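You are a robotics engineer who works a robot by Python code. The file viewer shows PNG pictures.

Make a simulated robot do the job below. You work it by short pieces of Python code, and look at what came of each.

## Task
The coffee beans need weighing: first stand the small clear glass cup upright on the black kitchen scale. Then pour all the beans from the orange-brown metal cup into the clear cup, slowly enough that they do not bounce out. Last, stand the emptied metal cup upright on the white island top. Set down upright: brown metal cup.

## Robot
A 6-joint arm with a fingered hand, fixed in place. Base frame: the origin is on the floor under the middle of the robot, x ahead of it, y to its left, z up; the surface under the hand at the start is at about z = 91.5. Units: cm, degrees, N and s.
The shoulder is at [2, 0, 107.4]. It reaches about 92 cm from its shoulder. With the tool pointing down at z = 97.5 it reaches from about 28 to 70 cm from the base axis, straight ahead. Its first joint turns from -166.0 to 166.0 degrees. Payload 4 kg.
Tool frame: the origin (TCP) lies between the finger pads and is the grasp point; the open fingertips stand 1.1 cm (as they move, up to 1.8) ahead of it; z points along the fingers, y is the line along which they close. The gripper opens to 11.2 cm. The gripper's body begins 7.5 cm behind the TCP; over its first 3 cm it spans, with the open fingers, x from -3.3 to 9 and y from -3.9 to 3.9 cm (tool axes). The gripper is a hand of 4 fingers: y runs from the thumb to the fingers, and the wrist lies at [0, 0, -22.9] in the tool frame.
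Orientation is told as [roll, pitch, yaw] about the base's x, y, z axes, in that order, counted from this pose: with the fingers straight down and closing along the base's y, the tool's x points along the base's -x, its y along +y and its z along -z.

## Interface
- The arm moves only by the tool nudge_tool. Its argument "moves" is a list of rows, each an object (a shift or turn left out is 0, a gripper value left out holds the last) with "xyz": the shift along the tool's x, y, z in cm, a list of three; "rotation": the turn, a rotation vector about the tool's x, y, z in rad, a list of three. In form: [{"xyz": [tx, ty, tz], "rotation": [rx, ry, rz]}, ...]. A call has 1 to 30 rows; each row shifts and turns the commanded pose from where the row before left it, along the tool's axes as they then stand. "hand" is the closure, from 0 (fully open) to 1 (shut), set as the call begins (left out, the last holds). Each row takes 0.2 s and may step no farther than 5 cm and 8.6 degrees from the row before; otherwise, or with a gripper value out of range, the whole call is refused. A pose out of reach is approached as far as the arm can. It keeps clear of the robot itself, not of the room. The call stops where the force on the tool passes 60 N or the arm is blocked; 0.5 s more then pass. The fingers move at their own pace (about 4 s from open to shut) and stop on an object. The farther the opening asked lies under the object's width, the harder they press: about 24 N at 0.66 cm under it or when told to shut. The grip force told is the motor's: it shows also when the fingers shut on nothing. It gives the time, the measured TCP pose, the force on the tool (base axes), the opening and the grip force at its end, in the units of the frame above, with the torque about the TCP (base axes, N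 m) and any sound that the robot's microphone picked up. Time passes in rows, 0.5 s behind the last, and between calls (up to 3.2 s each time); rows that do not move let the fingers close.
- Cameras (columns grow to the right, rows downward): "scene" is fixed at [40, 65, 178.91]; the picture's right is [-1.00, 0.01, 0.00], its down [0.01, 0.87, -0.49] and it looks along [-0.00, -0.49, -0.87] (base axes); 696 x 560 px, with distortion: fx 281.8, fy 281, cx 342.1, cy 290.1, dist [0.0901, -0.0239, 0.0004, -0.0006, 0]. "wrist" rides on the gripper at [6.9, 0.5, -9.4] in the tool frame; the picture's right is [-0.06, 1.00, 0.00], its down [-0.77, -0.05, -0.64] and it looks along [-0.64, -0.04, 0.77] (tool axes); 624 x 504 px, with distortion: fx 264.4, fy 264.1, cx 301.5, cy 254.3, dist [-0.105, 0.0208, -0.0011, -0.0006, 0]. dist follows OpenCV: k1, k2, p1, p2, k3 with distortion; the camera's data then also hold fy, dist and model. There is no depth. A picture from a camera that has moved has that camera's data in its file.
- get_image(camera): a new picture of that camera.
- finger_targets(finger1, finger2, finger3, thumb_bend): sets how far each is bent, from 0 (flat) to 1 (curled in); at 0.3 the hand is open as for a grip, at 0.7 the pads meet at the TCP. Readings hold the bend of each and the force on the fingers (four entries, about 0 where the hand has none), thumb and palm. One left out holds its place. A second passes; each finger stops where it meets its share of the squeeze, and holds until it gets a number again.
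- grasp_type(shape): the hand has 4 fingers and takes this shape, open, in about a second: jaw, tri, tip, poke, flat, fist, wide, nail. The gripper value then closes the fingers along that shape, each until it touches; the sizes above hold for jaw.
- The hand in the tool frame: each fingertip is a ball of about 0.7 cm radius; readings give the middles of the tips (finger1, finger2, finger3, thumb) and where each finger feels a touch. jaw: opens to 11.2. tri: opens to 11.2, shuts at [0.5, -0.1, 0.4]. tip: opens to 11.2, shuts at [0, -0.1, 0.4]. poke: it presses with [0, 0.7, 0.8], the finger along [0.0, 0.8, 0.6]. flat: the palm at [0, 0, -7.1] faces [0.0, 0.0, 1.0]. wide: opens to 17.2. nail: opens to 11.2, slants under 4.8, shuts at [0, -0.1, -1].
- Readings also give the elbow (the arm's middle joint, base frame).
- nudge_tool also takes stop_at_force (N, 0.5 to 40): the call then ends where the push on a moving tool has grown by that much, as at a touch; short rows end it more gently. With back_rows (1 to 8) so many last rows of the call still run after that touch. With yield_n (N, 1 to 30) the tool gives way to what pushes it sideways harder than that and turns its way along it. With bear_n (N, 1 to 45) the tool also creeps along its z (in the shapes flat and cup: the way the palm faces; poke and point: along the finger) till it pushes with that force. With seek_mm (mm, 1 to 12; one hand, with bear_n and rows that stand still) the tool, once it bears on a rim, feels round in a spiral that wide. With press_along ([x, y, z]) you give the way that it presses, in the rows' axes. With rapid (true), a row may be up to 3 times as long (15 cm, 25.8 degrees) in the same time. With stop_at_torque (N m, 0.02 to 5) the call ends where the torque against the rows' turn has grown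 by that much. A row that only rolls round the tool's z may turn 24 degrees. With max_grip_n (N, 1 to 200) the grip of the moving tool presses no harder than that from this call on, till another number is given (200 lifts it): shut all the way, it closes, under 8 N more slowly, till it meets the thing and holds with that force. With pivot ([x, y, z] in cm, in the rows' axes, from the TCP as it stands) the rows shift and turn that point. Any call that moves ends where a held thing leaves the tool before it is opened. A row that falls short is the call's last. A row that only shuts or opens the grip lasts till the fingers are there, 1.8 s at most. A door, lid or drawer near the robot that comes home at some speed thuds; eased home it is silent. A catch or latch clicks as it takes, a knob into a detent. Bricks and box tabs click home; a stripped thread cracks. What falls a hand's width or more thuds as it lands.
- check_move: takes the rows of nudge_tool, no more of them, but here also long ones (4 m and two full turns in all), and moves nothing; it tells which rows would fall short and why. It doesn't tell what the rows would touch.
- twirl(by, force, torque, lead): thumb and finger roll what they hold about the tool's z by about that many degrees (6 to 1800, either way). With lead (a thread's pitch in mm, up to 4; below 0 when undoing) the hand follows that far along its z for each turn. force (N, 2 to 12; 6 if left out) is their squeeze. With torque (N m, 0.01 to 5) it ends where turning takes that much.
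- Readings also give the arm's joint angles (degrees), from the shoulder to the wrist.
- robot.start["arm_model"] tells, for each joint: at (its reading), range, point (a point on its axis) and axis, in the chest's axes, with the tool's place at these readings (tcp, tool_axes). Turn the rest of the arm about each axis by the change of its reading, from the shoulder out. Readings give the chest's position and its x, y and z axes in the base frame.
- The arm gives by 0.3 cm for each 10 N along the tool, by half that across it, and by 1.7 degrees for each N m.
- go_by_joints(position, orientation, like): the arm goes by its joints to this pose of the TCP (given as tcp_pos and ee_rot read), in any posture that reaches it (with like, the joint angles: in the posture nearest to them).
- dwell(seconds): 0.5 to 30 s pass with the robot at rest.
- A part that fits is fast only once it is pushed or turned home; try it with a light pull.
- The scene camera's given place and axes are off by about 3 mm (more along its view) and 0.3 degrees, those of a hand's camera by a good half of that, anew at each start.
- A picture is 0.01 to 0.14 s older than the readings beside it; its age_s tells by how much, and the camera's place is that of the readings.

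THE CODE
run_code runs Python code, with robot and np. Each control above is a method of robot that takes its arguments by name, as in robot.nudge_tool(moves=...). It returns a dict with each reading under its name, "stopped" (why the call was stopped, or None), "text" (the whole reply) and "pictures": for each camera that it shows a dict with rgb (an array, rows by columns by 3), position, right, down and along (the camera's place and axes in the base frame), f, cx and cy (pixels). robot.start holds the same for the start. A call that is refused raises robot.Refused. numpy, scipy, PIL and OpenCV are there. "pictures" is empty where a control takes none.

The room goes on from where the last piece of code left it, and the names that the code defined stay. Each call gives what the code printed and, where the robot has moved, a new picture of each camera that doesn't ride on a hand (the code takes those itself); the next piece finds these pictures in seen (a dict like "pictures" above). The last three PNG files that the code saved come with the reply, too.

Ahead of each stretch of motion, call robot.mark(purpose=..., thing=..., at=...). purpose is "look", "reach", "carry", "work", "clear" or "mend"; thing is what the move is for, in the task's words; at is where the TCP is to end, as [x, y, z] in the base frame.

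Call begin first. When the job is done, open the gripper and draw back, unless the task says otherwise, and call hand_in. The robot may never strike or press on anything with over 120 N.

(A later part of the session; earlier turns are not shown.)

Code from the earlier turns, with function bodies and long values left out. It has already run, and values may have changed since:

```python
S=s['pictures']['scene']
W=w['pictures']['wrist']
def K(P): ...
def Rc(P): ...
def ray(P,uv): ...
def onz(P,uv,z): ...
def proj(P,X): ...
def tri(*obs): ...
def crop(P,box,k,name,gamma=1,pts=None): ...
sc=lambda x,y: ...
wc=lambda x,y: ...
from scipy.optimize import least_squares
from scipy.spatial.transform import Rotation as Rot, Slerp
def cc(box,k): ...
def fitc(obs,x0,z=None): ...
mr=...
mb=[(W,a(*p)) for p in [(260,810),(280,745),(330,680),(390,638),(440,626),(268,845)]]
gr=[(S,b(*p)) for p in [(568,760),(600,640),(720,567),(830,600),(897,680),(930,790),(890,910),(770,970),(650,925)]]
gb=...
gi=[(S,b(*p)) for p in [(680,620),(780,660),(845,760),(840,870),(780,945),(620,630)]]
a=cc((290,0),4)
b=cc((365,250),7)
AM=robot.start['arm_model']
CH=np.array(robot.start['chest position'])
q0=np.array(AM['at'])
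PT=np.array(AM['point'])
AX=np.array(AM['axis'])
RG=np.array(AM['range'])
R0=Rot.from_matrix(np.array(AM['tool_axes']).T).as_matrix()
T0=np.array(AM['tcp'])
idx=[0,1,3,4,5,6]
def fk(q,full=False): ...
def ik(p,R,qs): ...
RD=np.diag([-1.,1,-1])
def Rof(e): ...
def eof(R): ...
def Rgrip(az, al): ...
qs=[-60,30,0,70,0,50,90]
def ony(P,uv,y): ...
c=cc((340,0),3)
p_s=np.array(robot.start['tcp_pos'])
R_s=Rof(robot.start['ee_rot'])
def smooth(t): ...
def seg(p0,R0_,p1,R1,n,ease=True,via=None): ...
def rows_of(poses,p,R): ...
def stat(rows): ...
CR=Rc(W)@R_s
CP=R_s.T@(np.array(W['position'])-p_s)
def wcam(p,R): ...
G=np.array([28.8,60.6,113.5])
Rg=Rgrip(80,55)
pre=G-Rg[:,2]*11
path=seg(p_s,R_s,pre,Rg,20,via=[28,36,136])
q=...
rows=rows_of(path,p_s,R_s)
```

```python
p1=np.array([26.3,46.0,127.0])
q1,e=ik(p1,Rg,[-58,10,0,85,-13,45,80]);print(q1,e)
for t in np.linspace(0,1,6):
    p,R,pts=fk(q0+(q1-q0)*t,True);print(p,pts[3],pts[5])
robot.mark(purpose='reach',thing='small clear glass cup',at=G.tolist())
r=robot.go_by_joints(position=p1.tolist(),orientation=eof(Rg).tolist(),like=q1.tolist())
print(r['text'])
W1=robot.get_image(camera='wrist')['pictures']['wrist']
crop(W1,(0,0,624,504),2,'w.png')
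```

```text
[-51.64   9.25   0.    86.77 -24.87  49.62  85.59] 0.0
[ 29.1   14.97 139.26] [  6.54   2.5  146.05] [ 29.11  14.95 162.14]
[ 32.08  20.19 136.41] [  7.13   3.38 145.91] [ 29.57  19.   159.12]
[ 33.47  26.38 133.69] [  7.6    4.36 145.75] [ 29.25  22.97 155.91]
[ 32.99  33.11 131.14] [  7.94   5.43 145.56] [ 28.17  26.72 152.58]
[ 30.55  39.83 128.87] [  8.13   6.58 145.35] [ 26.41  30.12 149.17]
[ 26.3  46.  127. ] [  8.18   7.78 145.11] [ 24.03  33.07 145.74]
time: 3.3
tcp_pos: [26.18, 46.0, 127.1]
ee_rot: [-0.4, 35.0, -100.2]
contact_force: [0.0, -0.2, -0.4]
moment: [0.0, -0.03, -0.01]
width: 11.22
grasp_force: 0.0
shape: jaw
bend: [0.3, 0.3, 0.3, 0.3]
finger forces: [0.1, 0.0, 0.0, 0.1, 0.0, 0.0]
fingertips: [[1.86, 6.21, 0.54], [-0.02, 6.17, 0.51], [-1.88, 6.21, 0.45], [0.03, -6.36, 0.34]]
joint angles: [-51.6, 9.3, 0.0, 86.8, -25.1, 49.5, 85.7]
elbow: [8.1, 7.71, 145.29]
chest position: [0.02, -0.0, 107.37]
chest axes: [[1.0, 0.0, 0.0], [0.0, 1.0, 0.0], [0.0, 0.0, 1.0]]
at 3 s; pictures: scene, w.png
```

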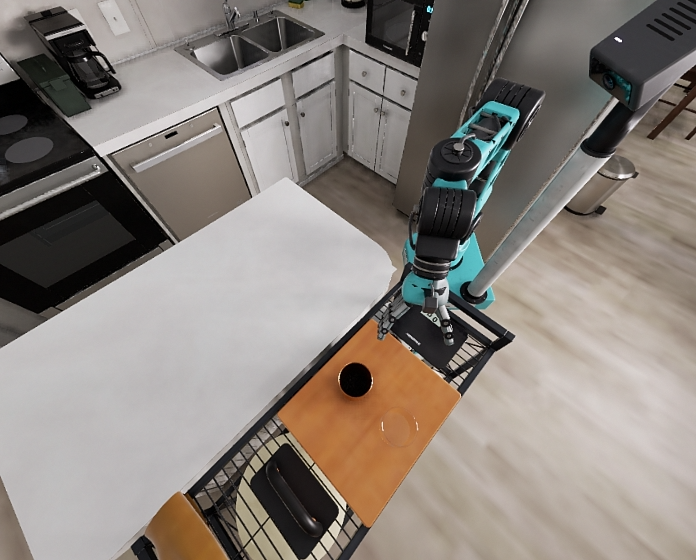

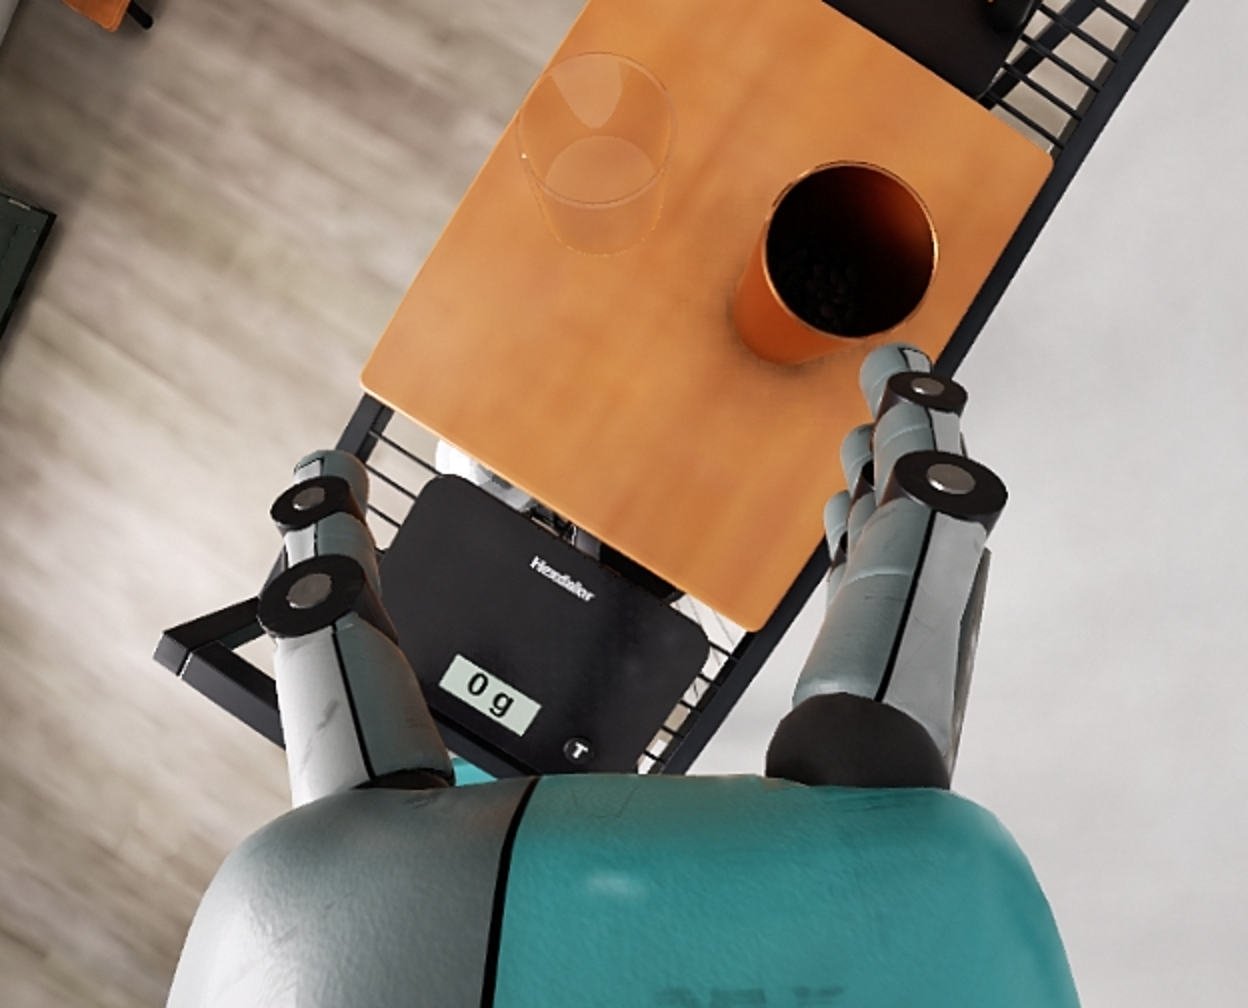

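```python
crop(W1,(245,15,355,140),9,'w.png')
crop(W1,(355,70,480,195),8,'w2.png',gamma=.5)
crop(W1,(170,180,400,400),5,'w3.png',gamma=.7)
```

```text
at 3 s; pictures: w.png, w2.png, w3.png
```

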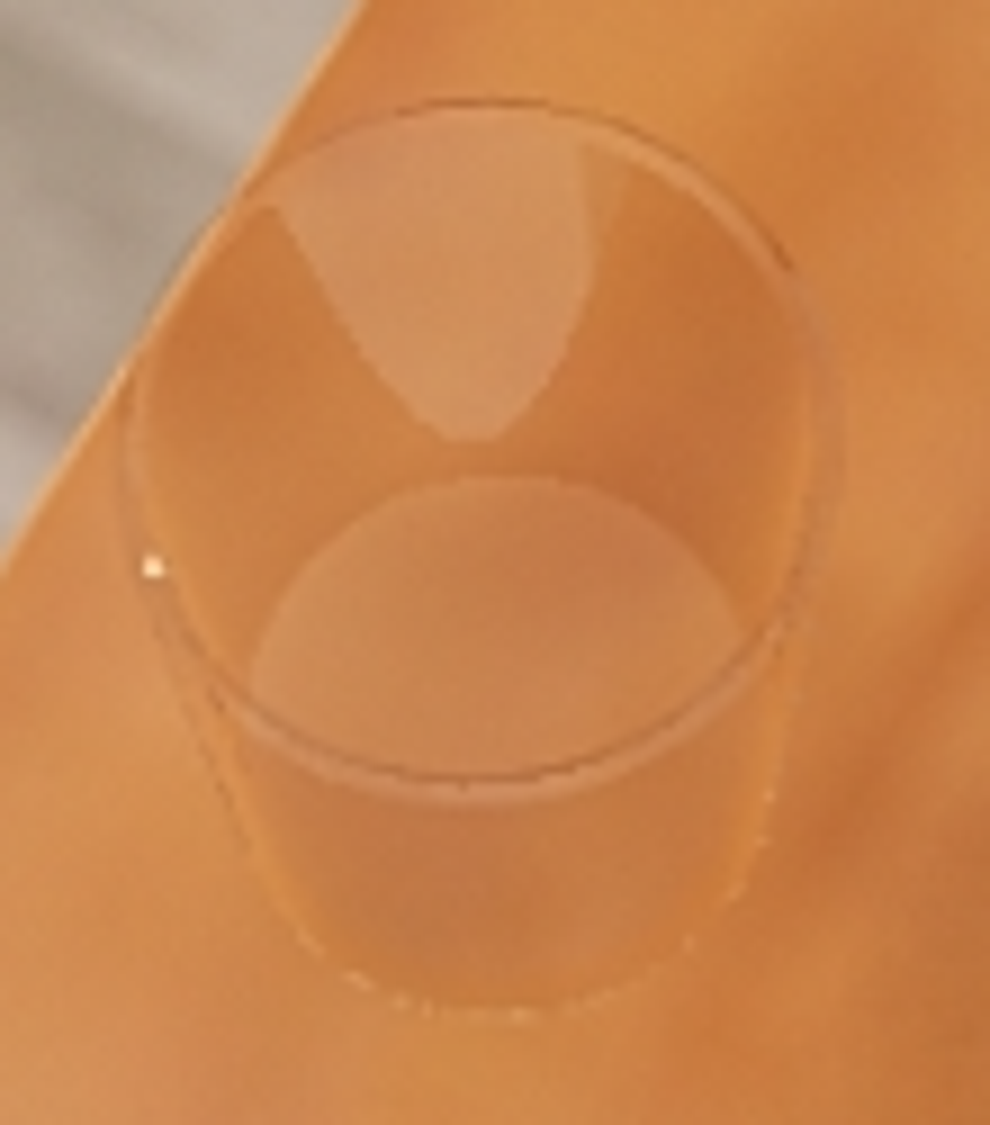

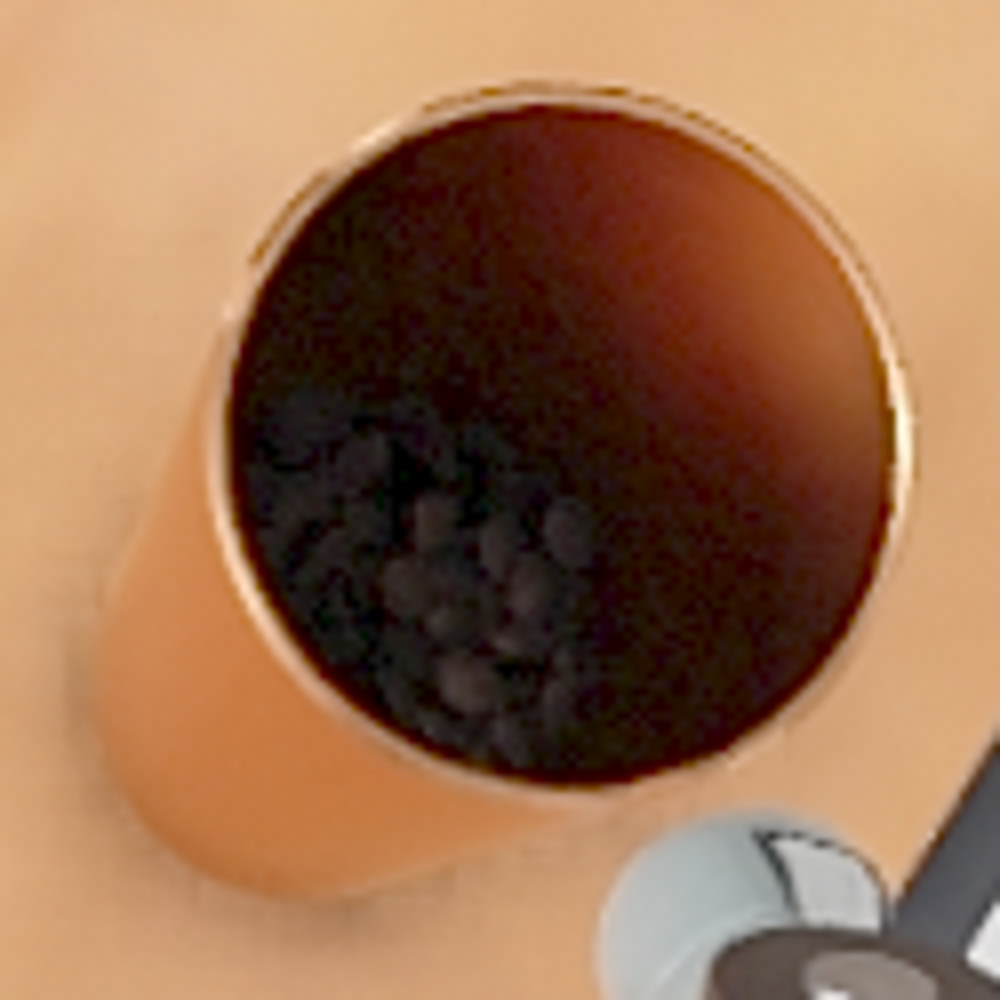

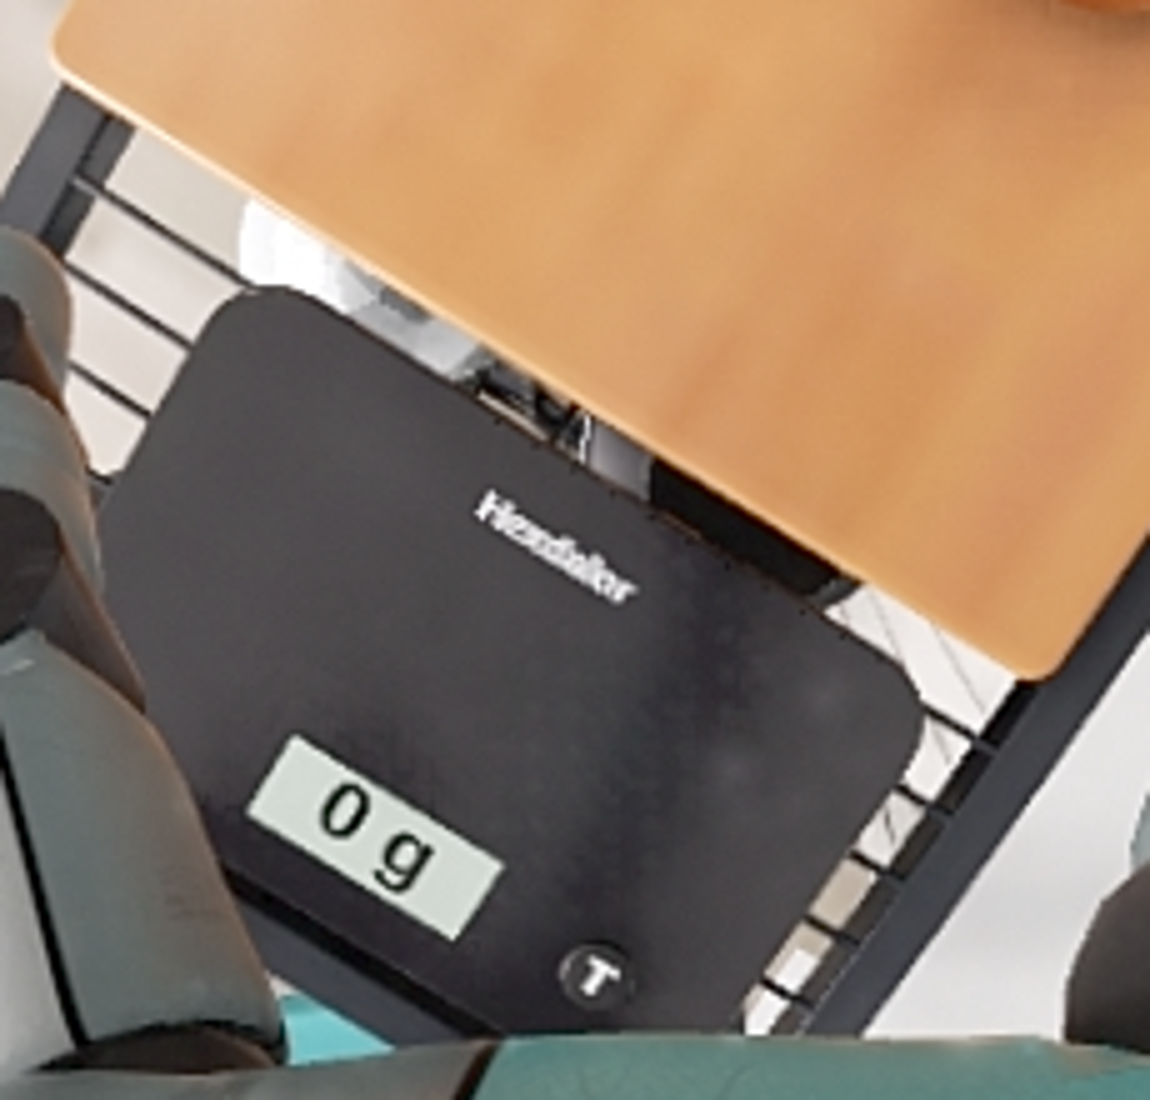

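```python
g=cc((245,15),9);m=cc((355,70),8);k=cc((170,180),5);a=cc((290,0),4); b=cc((365,250),7)
gr1=[(W1,g(*p)) for p in [(490,97),(650,135),(795,270),(843,440),(815,600),(700,740),(480,808),(290,760),(150,600),(115,460),(165,300),(330,130)]]
gb1=[(W1,g(*p)) for p in [(305,938),(355,978),(425,1010),(520,1018),(600,1002),(690,943),(738,890),(762,840)]]
print('glass rim',fitc(gr1+gr,[28,60,3.5,116]))
for z in (115,115.5,116,116.5,117,117.5): print(z,fitc(gr1,[28,60,3.5],z))
for z in (108.5,109,109.5): print('base',z,fitc(gb1,[28,60,3.5],z),fitc(gb1+gb,[28,60,3.5],z))
gi1=[(W1,g(*p)) for p in [(255,660),(310,560),(400,497),(510,476),(620,505),(700,570),(740,630)]]
for z in (109,109.5,110): print('inner',z,fitc(gi1,[28,60,3.5],z))
mr1=[(W1,m(*p)) for p in [(540,82),(740,145),(870,300),(915,450),(860,640),(730,765),(590,802),(420,765),(280,650),(210,450),(250,265),(380,130)]]
print('metal rim',fitc(mr1+mr,[37,52,3.5,118]),fitc(mr1+mr[:12],[37,52,3.5,118]))
mb1=[(W1,m(*p)) for p in [(95,680),(115,770),(180,855),(260,897),(330,895)]]
print('metal base',fitc(mb1+mb,[37,52,3,109]))
for z in (108.5,109,109.5): print(z,fitc(mb1+mb,[37,52,3],z))
print('disp',tri((S,b(388,437)),(W,a(622,28)),(W1,k(504,864))),tri((W,a(622,28)),(W1,k(504,864))))
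print('T',tri((W,a(505,95)),(W1,k(597,975))))
print('disp2',tri((S,b(527,541)),(W1,k(294,735))))
print('board',tri((S,b(48,483)),(W,a(607,492)),(W1,k(1040,682))),tri((W,a(607,492)),(W1,k(1040,682))),tri((S,b(672,1022)),(W1,k(50,60))))
print('scale',[onz(W1,k(*p),109) for p in [(250,262),(940,690),(745,1010),(110,490),(294,735),(504,864),(455,942),(247,810),(235,885),(470,1035)]])
print('beans edge',[onz(W1,m(560,480),z) for z in (110,111,112,113)])
```

```text
glass rim (array([ 28.73,  60.54,   3.48, 116.12]), np.float64(0.14097615851366685))
115 (array([28.89, 61.23,  3.64]), np.float64(0.06835587066733506))
115.5 (array([28.84, 60.91,  3.56]), np.float64(0.06691009957563354))
116 (array([28.8 , 60.6 ,  3.48]), np.float64(0.06546432987515427))
116.5 (array([28.75, 60.29,  3.41]), np.float64(0.06401856118105753))
117 (array([28.7 , 59.97,  3.33]), np.float64(0.06257279335835797))
117.5 (array([28.66, 59.66,  3.25]), np.float64(0.0611270261958925))
base 108.5 (array([28.89, 61.44,  3.44]), np.float64(0.02443399831511872)) (array([28.93, 60.9 ,  2.97]), np.float64(0.35595189779529157))
base 109 (array([28.85, 61.19,  3.38]), np.float64(0.024028655608823613)) (array([28.88, 60.74,  3.08]), np.float64(0.30341231425593174))
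base 109.5 (array([28.82, 60.94,  3.33]), np.float64(0.023623314465342826)) (array([28.83, 60.58,  3.2 ]), np.float64(0.28494934341118494))
inner 109 (array([28.86, 61.5 ,  3.17]), np.float64(0.0258162654263705))
inner 109.5 (array([28.82, 61.25,  3.11]), np.float64(0.025380764379867138))
inner 110 (array([28.78, 60.99,  3.06]), np.float64(0.02494526665879171))
metal rim (array([ 37.24,  52.28,   3.57, 117.82]), np.float64(0.37043303077828327)) (array([ 37.54,  52.75,   3.61, 117.29]), np.float64(0.14203131899707477))
metal base (array([ 37.54,  52.77,   3.03, 108.63]), np.float64(0.05191581655870081))
108.5 (array([37.56, 52.81,  3.  ]), np.float64(0.09405452104141432))
109 (array([37.51, 52.64,  3.11]), np.float64(0.1964420840852572))
109.5 (array([37.47, 52.46,  3.23]), np.float64(0.4123612229606177))
disp (array([ 18.57,  32.88, 108.51]), [0.44, 0.04, 0.45]) (array([ 18.53,  33.11, 107.92]), [0.02, 0.02])
T (array([ 20.11,  29.78, 107.96]), [0.03, 0.03])
disp2 (array([ 15.98,  38.79, 113.19]), [0.35, 0.35])
board (array([ 31.88,  34.99, 109.29]), [0.35, 0.09, 0.37]) (array([ 31.97,  35.2 , 108.8 ]), [0.06, 0.06]) (array([ 13.27,  54.05, 110.18]), [0.2, 0.2])
scale [array([ 16.47,  48.75, 109.  ]), array([ 29.7,  35.6, 109. ]), array([ 23.59,  28.71, 109.  ]), array([ 11.81,  44.36, 109.  ]), array([ 14.64,  37.71, 109.  ]), array([ 18.79,  33.58, 109.  ]), array([ 17.13,  31.85, 109.  ]), array([ 13.  ,  36.11, 109.  ]), array([ 12.17,  34.3 , 109.  ]), array([ 16.87,  29.38, 109.  ])]
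beans edge [array([ 41.02,  54.43, 110.  ]), array([ 40.52,  54.15, 111.  ]), array([ 40.02,  53.87, 112.  ]), array([ 39.52,  53.59, 113.  ])]
at 3 s; pictures: none, as the robot has not moved
```

```python
def adj(P,x):
    Q=dict(P)
    d=x[0:6] if P['f']>270 else x[6:12]
    M=Rc(P);U,_,V=np.linalg.svd(M);M=U@V
    Q['position']=np.array(P['position'])+M.T@d[:3]
    M=Rot.from_rotvec(np.radians(d[3:])).as_matrix()@M
    Q.update(right=M[0],down=M[1],along=M[2]);return Q
pts_obs={'disp':[(S,b(388,437)),(W,a(622,28)),(W1,k(504,864))],
 'T':[(S,b(338,362)),(W,a(505,95)),(W1,k(597,975))],
 'disp2':[(S,b(527,541)),(W1,k(294,735))],'disp3':[(S,b(560,494)),(W1,k(247,810))],'disp4':[(S,b(425,396)),(W1,k(455,942))],
 'logo1':[(S,b(290,588)),(W,a(768,205)),(W1,k(630,597))],'logo2':[(S,b(385,660)),(W,a(890,88)),(W1,k(483,503))],
 'post':[(S,b(310,85)),(W,a(213,137))],'post2':[(S,b(1052,600)),(W1,wc(153,657))],
 'bfar':[(S,sc(70,657)),(W,a(915,968)),(W1,wc(1054,160))]}
circ={'grim':(gr1+gr,[28.8,60.6,3.5,116]),'gbase':(gb1+gb[:2]+gb[5:],[28.8,60.6,3.3,109]),'mrim':(mr1+mr,[37.4,52.5,3.6,117.5]),'mbase':(mb1+mb,[37.4,52.5,3,109])}
def BA(pts_obs,circ,extra=None):
    pn=list(pts_obs);cn=list(circ)
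    x0=np.r_[np.zeros(12),np.concatenate([tri(*pts_obs[n])[0] for n in pn]),np.concatenate([circ[n][1] for n in cn])]
    def unp(x): return {n:x[12+3*i:15+3*i] for i,n in enumerate(pn)},{n:x[12+3*len(pn)+4*i:][:4] for i,n in enumerate(cn)}
    def res(x):
        X,C=unp(x);r=list(x[:12]/np.array([.3,.3,.5,.3,.3,.3,.18,.18,.25,.25,.25,.25]));cache={}
        def A(P):
            if id(P) not in cache: cache[id(P)]=adj(P,x)
            return cache[id(P)]
        for n in pn:
            for P,uv in pts_obs[n]: r+=list((proj(A(P),X[n])[0]-uv)/.6)
        for n in cn:
            c=C[n]
            for P,uv in circ[n][0]:
                p=onz(A(P),uv,c[3]);r.append((np.linalg.norm(p[:2]-c[:2])-c[2])/(np.linalg.norm(p-P['position'])/270)/.9)
        r+=list((C['grim'][:2]-C['gbase'][:2])/.03)+list((C['mrim'][:2]-C['mbase'][:2])/.03)+[(C['gbase'][3]-C['mbase'][3])/.3]
        r+=[(X[n][2]-X['disp'][2])/.05 for n in ('disp2','disp3','disp4','logo1','logo2')]
        if extra: r+=extra(X,C)
        return np.array(r)
    o=least_squares(res,x0);X,C=unp(o.x)
    print(o.x[:12],np.sqrt(np.mean(o.fun**2)),np.abs(o.fun).max());print(X);print(C);return o.x[:12],X,C
cx_,X_,C_=BA(pts_obs,circ)
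```

```text
[-0.13  0.25 -0.22  0.23  0.13 -0.24  0.05  0.03 -0.1   0.2  -0.05  0.08] 0.3903774234503469 1.192240883218195
{'disp': array([ 18.64,  33.03, 108.22]), 'T': array([ 20.22,  29.72, 108.29]), 'disp2': array([ 14.3 ,  37.29, 108.22]), 'disp3': array([ 12.63,  35.59, 108.22]), 'disp4': array([ 16.92,  31.23, 108.22]), 'logo1': array([ 23.18,  38.98, 108.21]), 'logo2': array([ 20.21,  41.92, 108.22]), 'post': array([ 21.2 ,  20.09, 113.77]), 'post2': array([ -0.57,  41.88, 113.89]), 'bfar': array([ 55.04,  58.  , 108.82])}
{'grim': array([ 28.9 ,  61.1 ,   3.62, 115.07]), 'gbase': array([ 28.9 ,  61.1 ,   3.42, 109.04]), 'mrim': array([ 37.45,  52.59,   3.59, 117.62]), 'mbase': array([ 37.45,  52.58,   2.99, 109.02])}
at 3 s; pictures: none, as the robot has not moved
```

```python
cur=[p1.copy(),Rg.copy()]
def show(r):
    print({k:r.get(k) for k in ('stopped','time','tcp_pos','ee_rot','contact_force','moment','width','grasp_force','finger forces','fingertips','joint angles')})
    ex=[l for l in r['text'].split('\n') if l.split(':')[0] not in robot.start]
    if ex: print(ex)
def run(poses,**kw):
    global cur,last
    rows=rows_of(poses,*cur);print(stat(rows))
    r=robot.nudge_tool(moves=rows,**kw);last=r
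    if r['stopped']: cur=[np.array(r['tcp_pos']),Rof(r['ee_rot'])]
    else: cur=[poses[-1][0].copy(),poses[-1][1].copy()]
    show(r);print('err',np.array(r['tcp_pos'])-poses[-1][0],np.degrees(Rot.from_matrix(Rof(r['ee_rot'])@poses[-1][1].T).as_rotvec()))
    return r
def wpic(): return robot.get_image(camera='wrist')['pictures']['wrist']
def circle(c,n=60,R=np.eye(3)):
    t=np.linspace(0,2*np.pi,n,endpoint=False);return np.array([c[0],c[1],c[3]])+c[2]*np.c_[np.cos(t),np.sin(t),0*t]@R.T
Rg2=Rgrip(53,60);Gc=np.array([28.9,61.1,112.3]);G=Gc-0.8*Rg2[:,2]
pre=G+np.array([-1.0,-1.5,6.5])
path=seg(cur[0],cur[1],pre,Rg2,9,via=[27.2,57.5,126])
print(robot.check_move(moves=rows_of(path+[(G,Rg2)],*cur))['text'])
robot.mark(purpose='reach',thing='small clear glass cup',at=G.tolist())
r=run(path,hand=0.14)
W2=wpic();A=adj(W2,cx_)
crop(W2,(0,0,624,504),2,'w.png',pts=np.vstack([proj(A,circle(C_[n],30)) for n in C_]))
```

```text
every row is in reach
fingertips at the last pose, as now bent (base frame): [[34.8, 58.6, 113.5], [33.8, 57.2, 112.6], [32.8, 55.9, 111.6], [23.6, 64.7, 112.7]]
(9, np.float64(2.75), np.float64(4.56))
{'stopped': None, 'time': 5.5, 'tcp_pos': [27.62, 59.39, 119.21], 'ee_rot': [0.0, 29.9, -126.8], 'contact_force': [0.0, -0.1, 1.3], 'moment': [-0.01, -0.02, 0.01], 'width': 9.61, 'grasp_force': 0.0, 'finger forces': [0.0, 0.0, 0.0, 0.0, 0.0, 0.0], 'fingertips': [[1.96, 5.49, 0.47], [0.08, 5.51, 0.52], [-1.9, 5.49, 0.53], [-0.01, -5.59, 0.3]], 'joint angles': [-71.7, 31.5, 0.0, 64.6, 15.8, 54.3, 93.3]}
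["joints allow a turn about the tool's z of: [80.0, -260.0]"]
err [-0.04  0.11 -0.28] [-0.08  0.06  0.2 ]
at 6 s; pictures: scene, w.png
```

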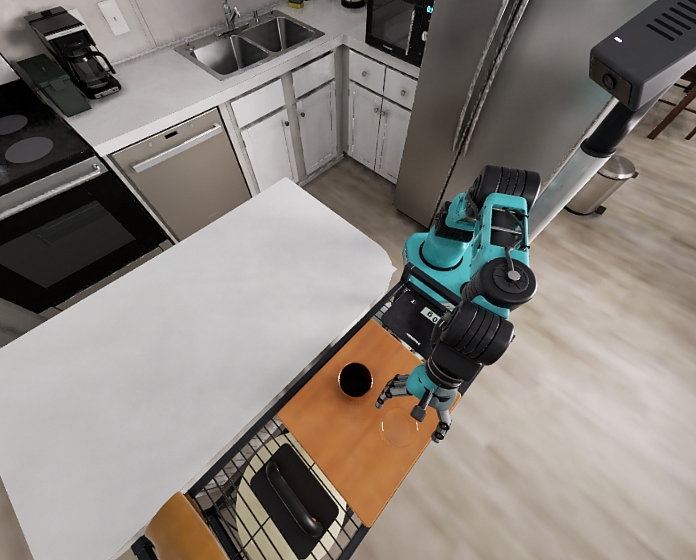

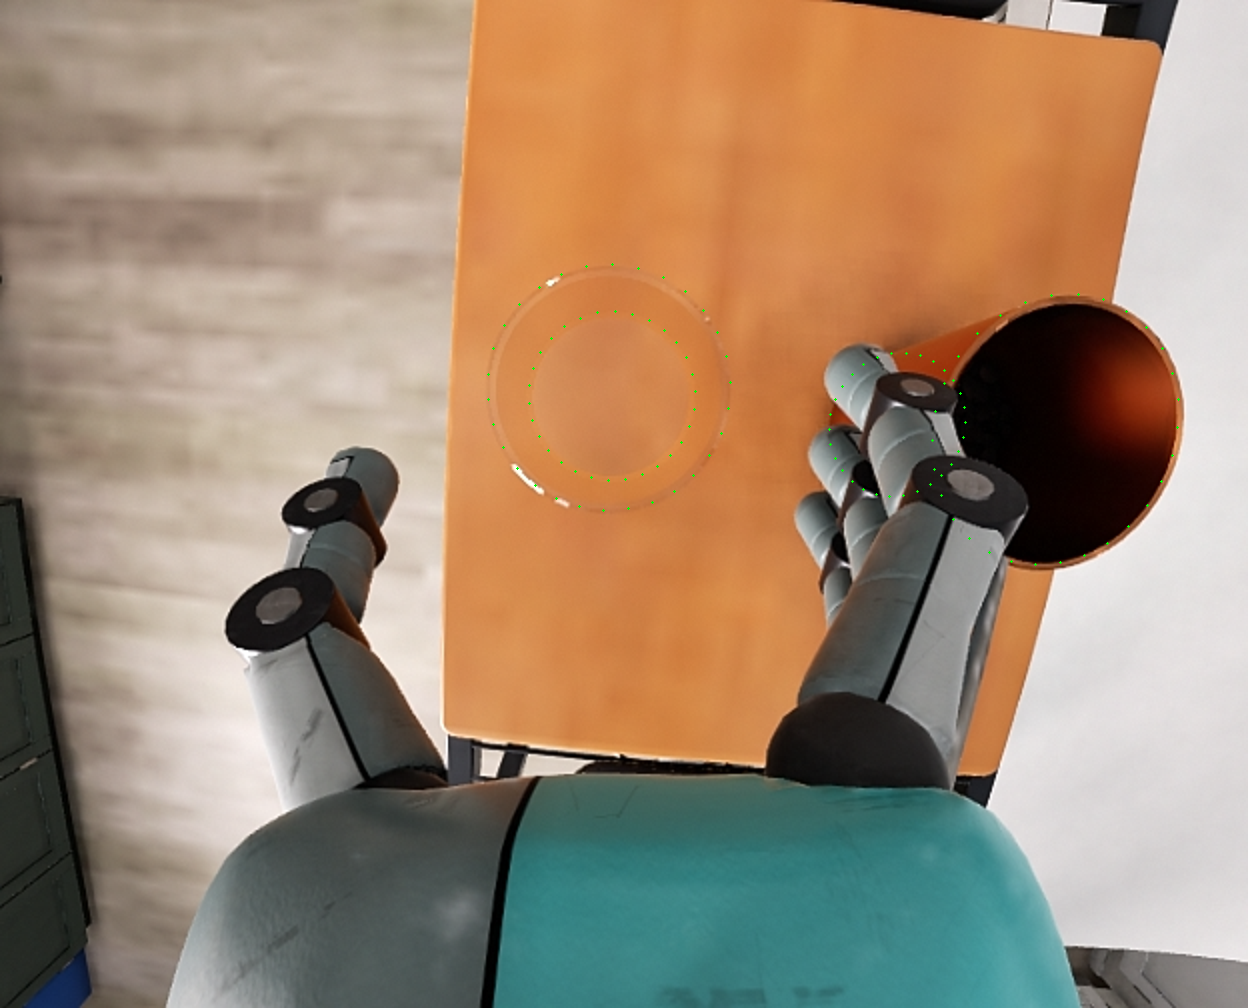

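```python
def ontool(P,uv,x,r):
    p=np.array(r['tcp_pos']);R=Rof(r['ee_rot']);o,d=ray(P,uv);o=R.T@(o-p);d=R.T@d
    return o+d*(x-o[0])/d[0]
for n,uv,x in [('pip',(970,484),2.85),('pip out',(1027,505),2.85),('dip',(917,387),2.75),('dip out',(957,397),2.75),('tip',(855,375),1.95),('t pip',(278,603),1),('t pip out',(225,622),1),('t dip',(320,500),.9)]:
    print(n,ontool(A,wc(*uv),x,r))
for n,uv,x in [('open pip',(952,478),2.85),('open pip out',(1007,495),2.85),('dip',(928,386),2.75)]: print(n,ontool(A,wc(*uv),x,r))
G=Gc-0.45*Rg2[:,2]
c=(circle(C_['mrim'])-G)@Rg2;print(c[np.argsort(c[:,1])[:9]])
```

```text
pip [ 2.85  4.89 -4.35]
pip out [ 2.85  5.41 -4.82]
dip [ 2.75  5.53 -1.48]
dip out [ 2.75  6.06 -1.88]
tip [1.95 5.39 0.63]
t pip [ 1.   -5.34 -4.28]
t pip out [ 1.   -6.1  -4.66]
t dip [ 0.9  -5.85 -1.45]
open pip [ 2.85  4.71 -4.2 ]
open pip out [ 2.85  5.26 -4.61]
dip [ 2.75  5.75 -1.46]
[[ 1.17  8.37 -5.01]
 [ 1.5   8.38 -4.83]
 [ 0.85  8.39 -5.2 ]
 [ 1.82  8.43 -4.64]
 [ 0.53  8.46 -5.39]
 [ 2.13  8.52 -4.46]
 [ 0.21  8.56 -5.57]
 [ 2.44  8.65 -4.28]
 [-0.09  8.7  -5.74]]
at 6 s; pictures: none, as the robot has not moved
```

```python
robot.mark(purpose='reach',thing='small clear glass cup',at=G.tolist())
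r=run(seg(cur[0],cur[1],G,Rg2,6))
if not r['stopped']:
    r=run([(G,Rg2)]*3,hand=1.0,max_grip_n=14)
    print(r['text'])
W3=wpic();A=adj(W3,cx_)
crop(W3,(0,0,624,504),2,'w.png',pts=np.vstack([proj(A,circle(C_[n],30)) for n in C_]))
```

```text
(6, np.float64(1.71), np.float64(0.0))
{'stopped': None, 'time': 7.2, 'tcp_pos': [28.83, 60.98, 112.74], 'ee_rot': [0.0, 29.9, -126.8], 'contact_force': [-0.4, 0.2, 0.4], 'moment': [-0.03, 0.0, 0.01], 'width': 9.61, 'grasp_force': 0.2, 'finger forces': [0.1, 0.0, 0.1, 0.1, 0.1, 0.0], 'fingertips': [[1.96, 5.49, 0.47], [0.08, 5.51, 0.52], [-1.9, 5.49, 0.53], [-0.01, -5.59, 0.3]], 'joint angles': [-70.6, 35.5, 0.0, 69.8, 12.3, 45.2, 96.4]}
["joints allow a turn about the tool's z of: [70.0, -260.0]"]
err [0.07 0.06 0.05] [-0.08  0.06  0.2 ]
(3, np.float64(0.0), np.float64(0.0))
{'stopped': None, 'time': 9.8, 'tcp_pos': [28.82, 60.98, 112.71], 'ee_rot': [0.1, 29.9, -126.7], 'contact_force': [0.0, 1.5, 0.9], 'moment': [0.01, -0.02, -0.02], 'width': 6.04, 'grasp_force': 14.4, 'finger forces': [5.0, 4.0, 4.9, 0.0, 14.1, 0.1], 'fingertips': [[1.85, 3.45, 0.52], [0.06, 3.85, 0.56], [-1.86, 3.53, 0.41], [-0.04, -4.01, 0.32]], 'joint angles': [-70.6, 35.6, 0.0, 69.8, 12.3, 45.2, 96.4]}
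['mean force: [-0.07, 0.01, -0.07]', 'touch: [[1.75, 2.96, 0.3], [0.0, 3.45, 0.37], [-1.77, 3.11, 0.49], [-0.02, -3.47, 0.31]]', "joints allow a turn about the tool's z of: [70.0, -260.0]"]
err [0.06 0.06 0.02] [-0.13 -0.01  0.25]
time: 9.8
tcp_pos: [28.82, 60.98, 112.71]
ee_rot: [0.1, 29.9, -126.7]
contact_force: [0.0, 1.5, 0.9]
mean force: [-0.07, 0.01, -0.07]
moment: [0.01, -0.02, -0.02]
width: 6.04
grasp_force: 14.4
shape: jaw
bend: [0.51, 0.47, 0.5, 0.48]
finger forces: [5.0, 4.0, 4.9, 0.0, 14.1, 0.1]
fingertips: [[1.85, 3.45, 0.52], [0.06, 3.85, 0.56], [-1.86, 3.53, 0.41], [-0.04, -4.01, 0.32]]
touch: [[1.75, 2.96, 0.3], [0.0, 3.45, 0.37], [-1.77, 3.11, 0.49], [-0.02, -3.47, 0.31]]
joint angles: [-70.6, 35.6, 0.0, 69.8, 12.3, 45.2, 96.4]
elbow: [10.47, 24.61, 136.65]
joints allow a turn about the tool's z of: [70.0, -260.0]
chest position: [0.02, -0.0, 107.37]
chest axes: [[1.0, 0.0, 0.0], [0.0, 1.0, 0.0], [0.0, 0.0, 1.0]]
at 10 s; pictures: scene, w.png
```

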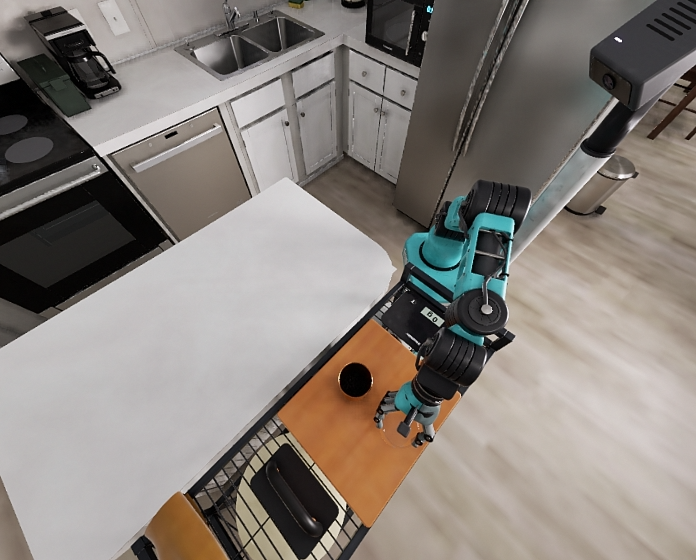

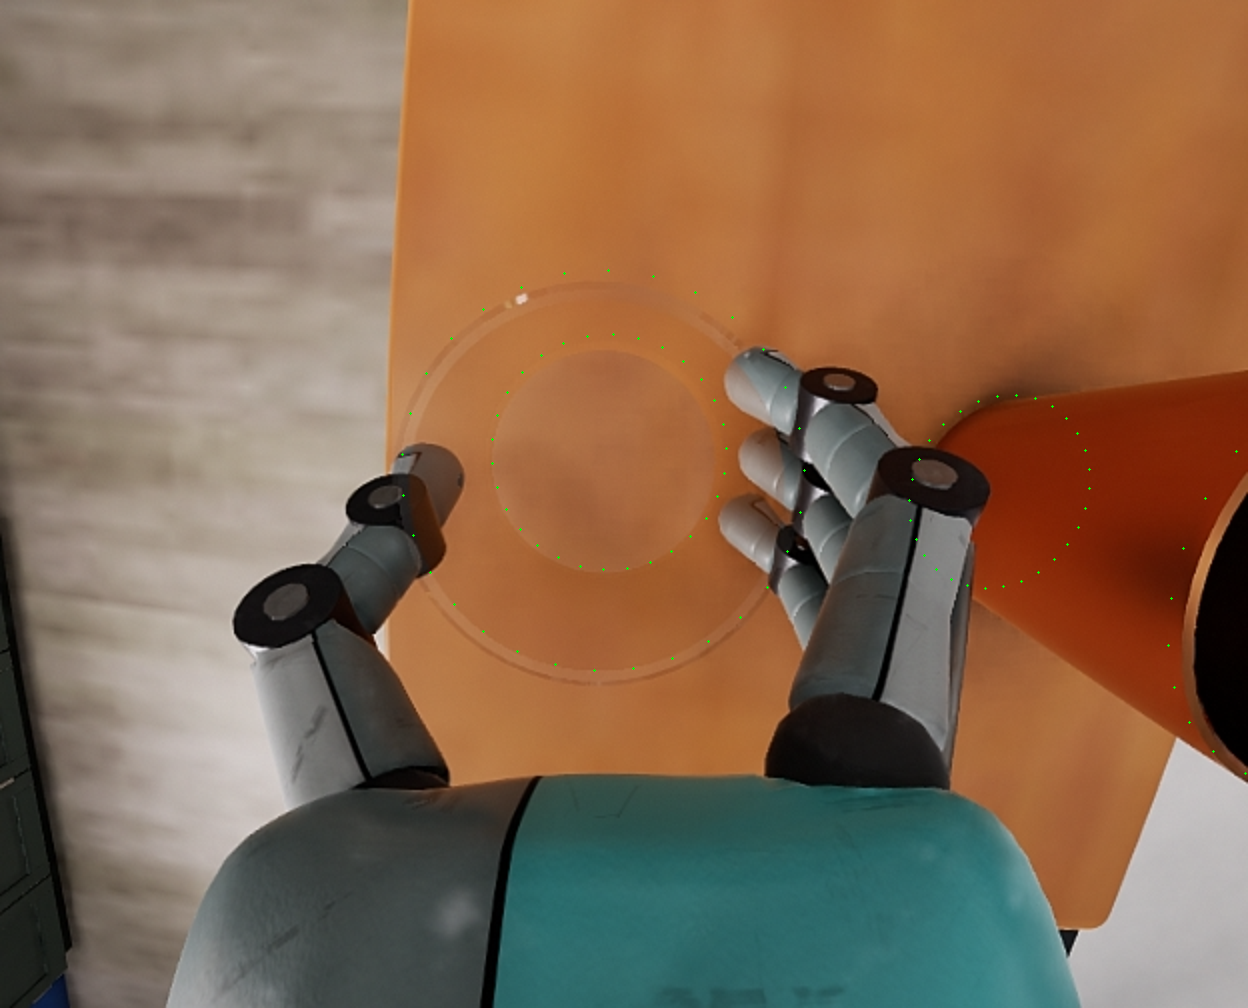

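```python
def bez(ps,R0_,R1,n):
    from math import comb
    ps=np.array(ps,float);d=len(ps)-1;sl=Slerp([0,1],Rot.from_matrix([R0_,R1]))
    ts=np.linspace(0,1,400);B=np.array([comb(d,i)*ts**i*(1-ts)**(d-i) for i in range(d+1)]).T@ps
    s=np.r_[0,np.cumsum(np.linalg.norm(np.diff(B,axis=0),axis=1))];s/=s[-1];out=[]
    for i in range(1,n+1):
        u=smooth(i/n);out.append((np.array([np.interp(u,s,B[:,j]) for j in range(3)]),sl(min(1,smooth(u))).as_matrix()))
    return out
Rg3=Rgrip(58,60);PL=np.array([19.2,38.0,112.0])
robot.mark(purpose='carry',thing='small clear glass cup',at=PL.tolist())
path=bez([G,G+[-1.5,0,8],PL+[-.5,2,10],PL+[0,0,1.3]],Rg2,Rg3,16)
print(robot.check_move(moves=rows_of(path,*cur))['text'])
r=run(path)
W4=wpic();A=adj(W4,cx_)
crop(W4,(0,0,624,504),2,'w.png',pts=proj(A,[X_[n] for n in X_]))
```

```text
every row is in reach
fingertips at the last pose, as now bent (base frame): [[23.1, 37.8, 113.8], [22.5, 36.2, 112.9], [21.4, 34.9, 112.0], [15.9, 40.2, 113.0]]
(16, np.float64(2.81), np.float64(0.69))
{'stopped': None, 'time': 13.3, 'tcp_pos': [19.15, 37.87, 113.23], 'ee_rot': [0.1, 29.9, -122.0], 'contact_force': [0.0, 0.2, -0.7], 'moment': [0.02, 0.02, 0.01], 'width': 6.04, 'grasp_force': 13.8, 'finger forces': [4.9, 4.0, 5.0, 0.0, 14.0, 0.0], 'fingertips': [[1.85, 3.45, 0.52], [0.06, 3.85, 0.56], [-1.86, 3.53, 0.41], [-0.04, -4.01, 0.32]], 'joint angles': [-70.3, -1.0, 0.0, 124.0, 6.9, 27.5, 97.5]}
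['touch: [[1.69, 2.96, 0.33], [0.0, 3.41, 0.39], [-1.83, 3.13, 0.51], [0.0, -3.57, 0.31]]', "joints allow a turn about the tool's z of: [70.0, -270.0]"]
err [-0.05 -0.13 -0.07] [-0.13 -0.02 -0.05]
at 13 s; pictures: scene, w.png
```

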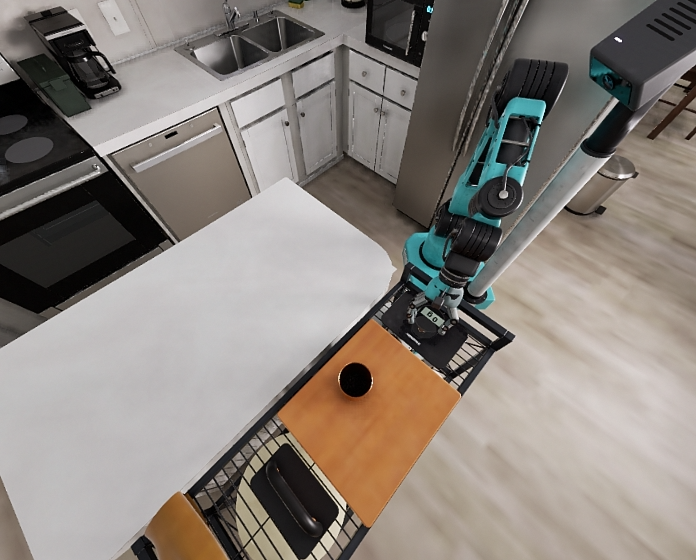

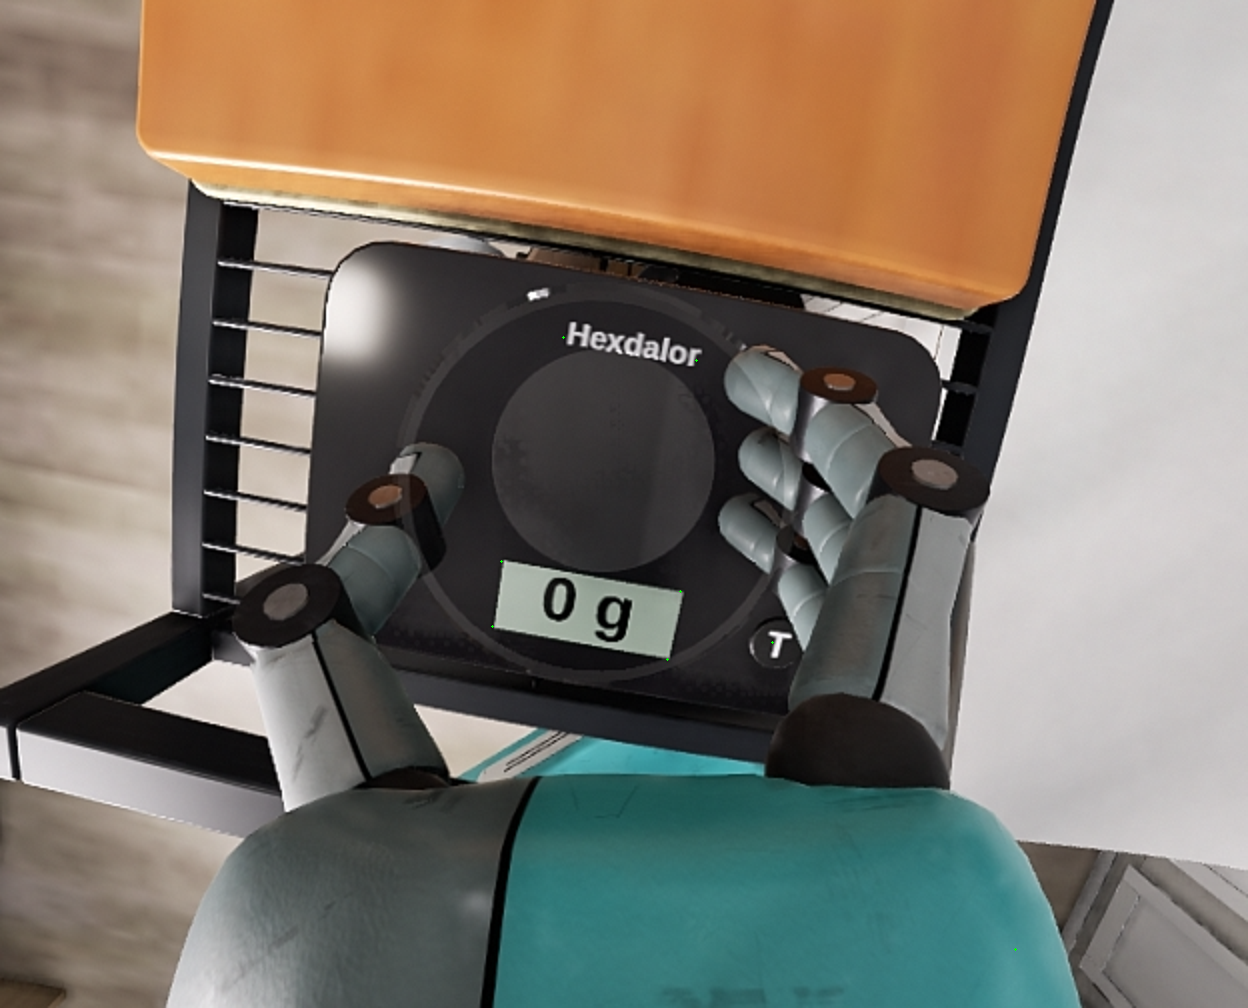

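```python
robot.mark(purpose='carry',thing='small clear glass cup',at=PL.tolist())
r=run(seg(cur[0],cur[1],PL+[0,0,-1.1],Rg3,12,ease=False),stop_at_force=2.5)
W5=wpic()
crop(W5,(0,0,624,504),2,'w.png')
```

```text
(12, np.float64(0.2), np.float64(0.0))
{'stopped': "stopped in row 11: the force on the tool changed by as much as was asked; the commanded pose now lies on the row's line, as far along as the tool got", 'time': 15.9, 'tcp_pos': [19.15, 38.0, 111.68], 'ee_rot': [0.2, 29.9, -121.9], 'contact_force': [0.5, -0.4, 0.0], 'moment': [-0.04, -0.01, -0.03], 'width': 6.04, 'grasp_force': 14.2, 'finger forces': [5.1, 4.0, 5.1, 0.0, 14.3, 0.1], 'fingertips': [[1.85, 3.45, 0.52], [0.06, 3.85, 0.56], [-1.86, 3.53, 0.41], [-0.04, -4.01, 0.32]], 'joint angles': [-70.4, 0.3, 0.0, 125.9, 6.8, 24.3, 97.9]}
['touch: [[1.64, 3.02, 0.28], [-0.06, 3.38, 0.37], [-1.85, 3.12, 0.54], [0.04, -3.49, 0.31]]', "joints allow a turn about the tool's z of: [70.0, -270.0]", "stopped in row 11: the force on the tool changed by as much as was asked; the commanded pose now lies on the row's line, as far along as the tool got"]
err [-0.05  0.    0.78] [-0.18 -0.09  0.  ]
at 16 s; pictures: scene, w.png
```

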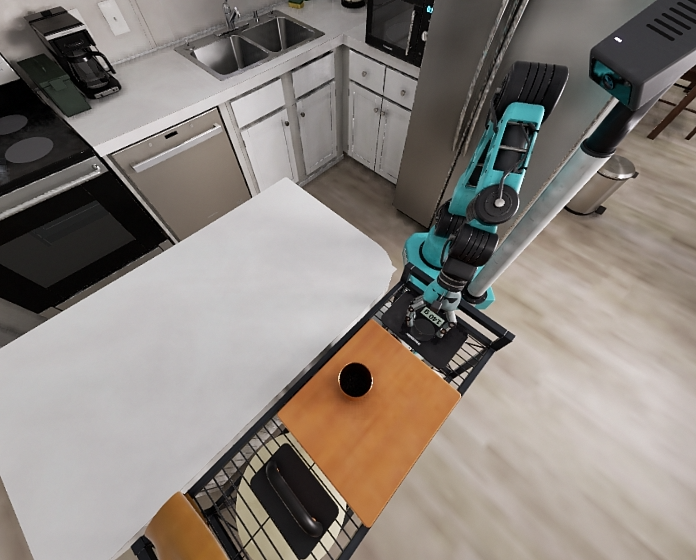

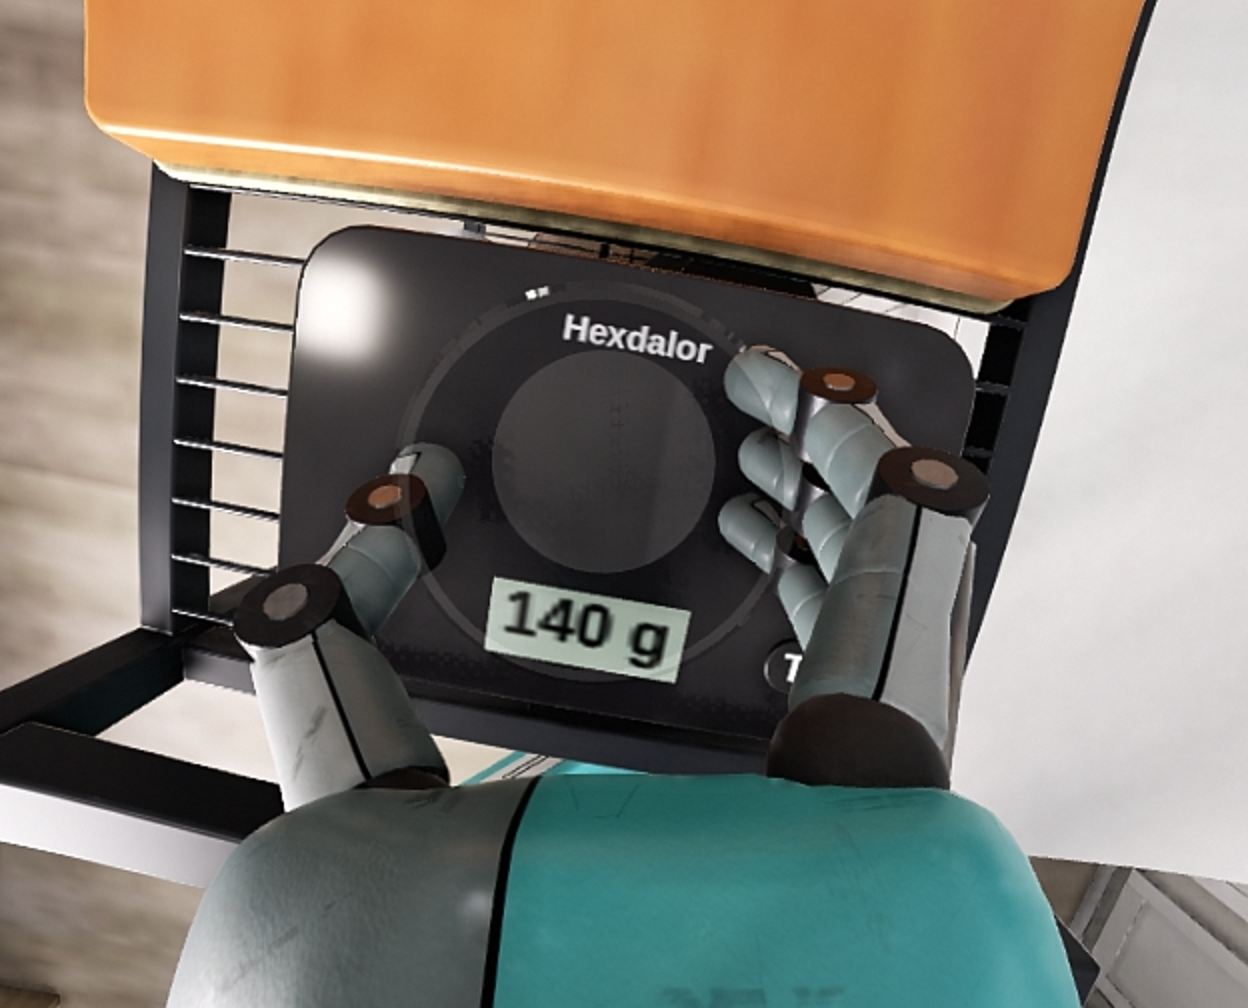

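```python
pts_obs['disp']+=[(W4,wc(683,590)),(W5,wc(692,611))]
pts_obs['disp2']+=[(W4,wc(502,560)),(W5,wc(494,577))]
pts_obs['disp3']+=[(W4,wc(494,628)),(W5,wc(485,650))]
pts_obs['disp4']+=[(W4,wc(670,659)),(W5,wc(676,683))]
gr2=[(W2,wc(*p)) for p in [(608,266),(487,388),(607,513),(730,392),(512,468),(548,281),(710,317)]]
gr3=[(W3,wc(*p)) for p in [(600,281),(600,685),(450,338),(490,645),(720,643),(700,309),(408,415)]]
mr2=[(W2,wc(*p)) for p in [(1080,295),(1183,410),(1045,570),(1150,505),(1155,327),(1000,320),(958,377)]]
mr3=[(W3,wc(*p)) for p in [(1183,650),(1200,560),(1240,482),(1200,735)]]
mb3=[(W3,wc(*p)) for p in [(945,432),(975,405),(1010,395)]]
circ={'grim':(gr1+gr+gr2+gr3,C_['grim']),'gbase':(circ['gbase'][0],C_['gbase']),'mrim':(mr1+mr+mr2+mr3,C_['mrim']),'mbase':(mb1+mb+mb3,C_['mbase'])}
cx_,X_,C_=BA(pts_obs,circ,lambda X,C:[(C['mbase'][3]-X['disp'][2]-1.03)/.15])
A=adj(W5,cx_)
gr5=[(A,wc(*p)) for p in [(600,281),(450,338),(480,638),(720,643),(700,309),(408,415)]]
GR=fitc(gr5,[19,38,3.6],C_['grim'][3]-1.03);print(GR)
print('handle',[onz(A,wc(*p),113.8) for p in [(35,725),(278,767),(0,828),(265,880)]])
```

```text
[-0.12  0.25  0.18  0.19  0.19 -0.18  0.3  -0.06 -0.01  0.48  0.06  0.16] 0.7345440518191028 2.284577971394325
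{'disp': array([ 18.85,  32.98, 108.36]), 'T': array([ 20.44,  29.73, 108.5 ]), 'disp2': array([ 14.55,  37.19, 108.36]), 'disp3': array([ 12.86,  35.46, 108.36]), 'disp4': array([ 17.14,  31.2 , 108.36]), 'logo1': array([ 23.38,  38.93, 108.36]), 'logo2': array([ 20.43,  41.84, 108.36]), 'post': array([ 21.39,  20.2 , 113.96]), 'post2': array([ -0.19,  41.79, 114.06]), 'bfar': array([ 54.95,  57.83, 108.87])}
{'grim': array([ 28.97,  60.87,   3.58, 115.19]), 'gbase': array([ 28.98,  60.87,   3.42, 109.26]), 'mrim': array([ 37.52,  52.44,   3.53, 117.75]), 'mbase': array([ 37.53,  52.44,   3.04, 109.34])}
(array([19.22, 38.11,  3.58]), np.float64(0.06531510365472082))
handle [array([  4.98,  41.14, 113.8 ]), array([  9.81,  37.08, 113.8 ]), array([  1.69,  39.69, 113.8 ]), array([  7.12,  34.91, 113.8 ])]
at 16 s; pictures: none, as the robot has not moved
```

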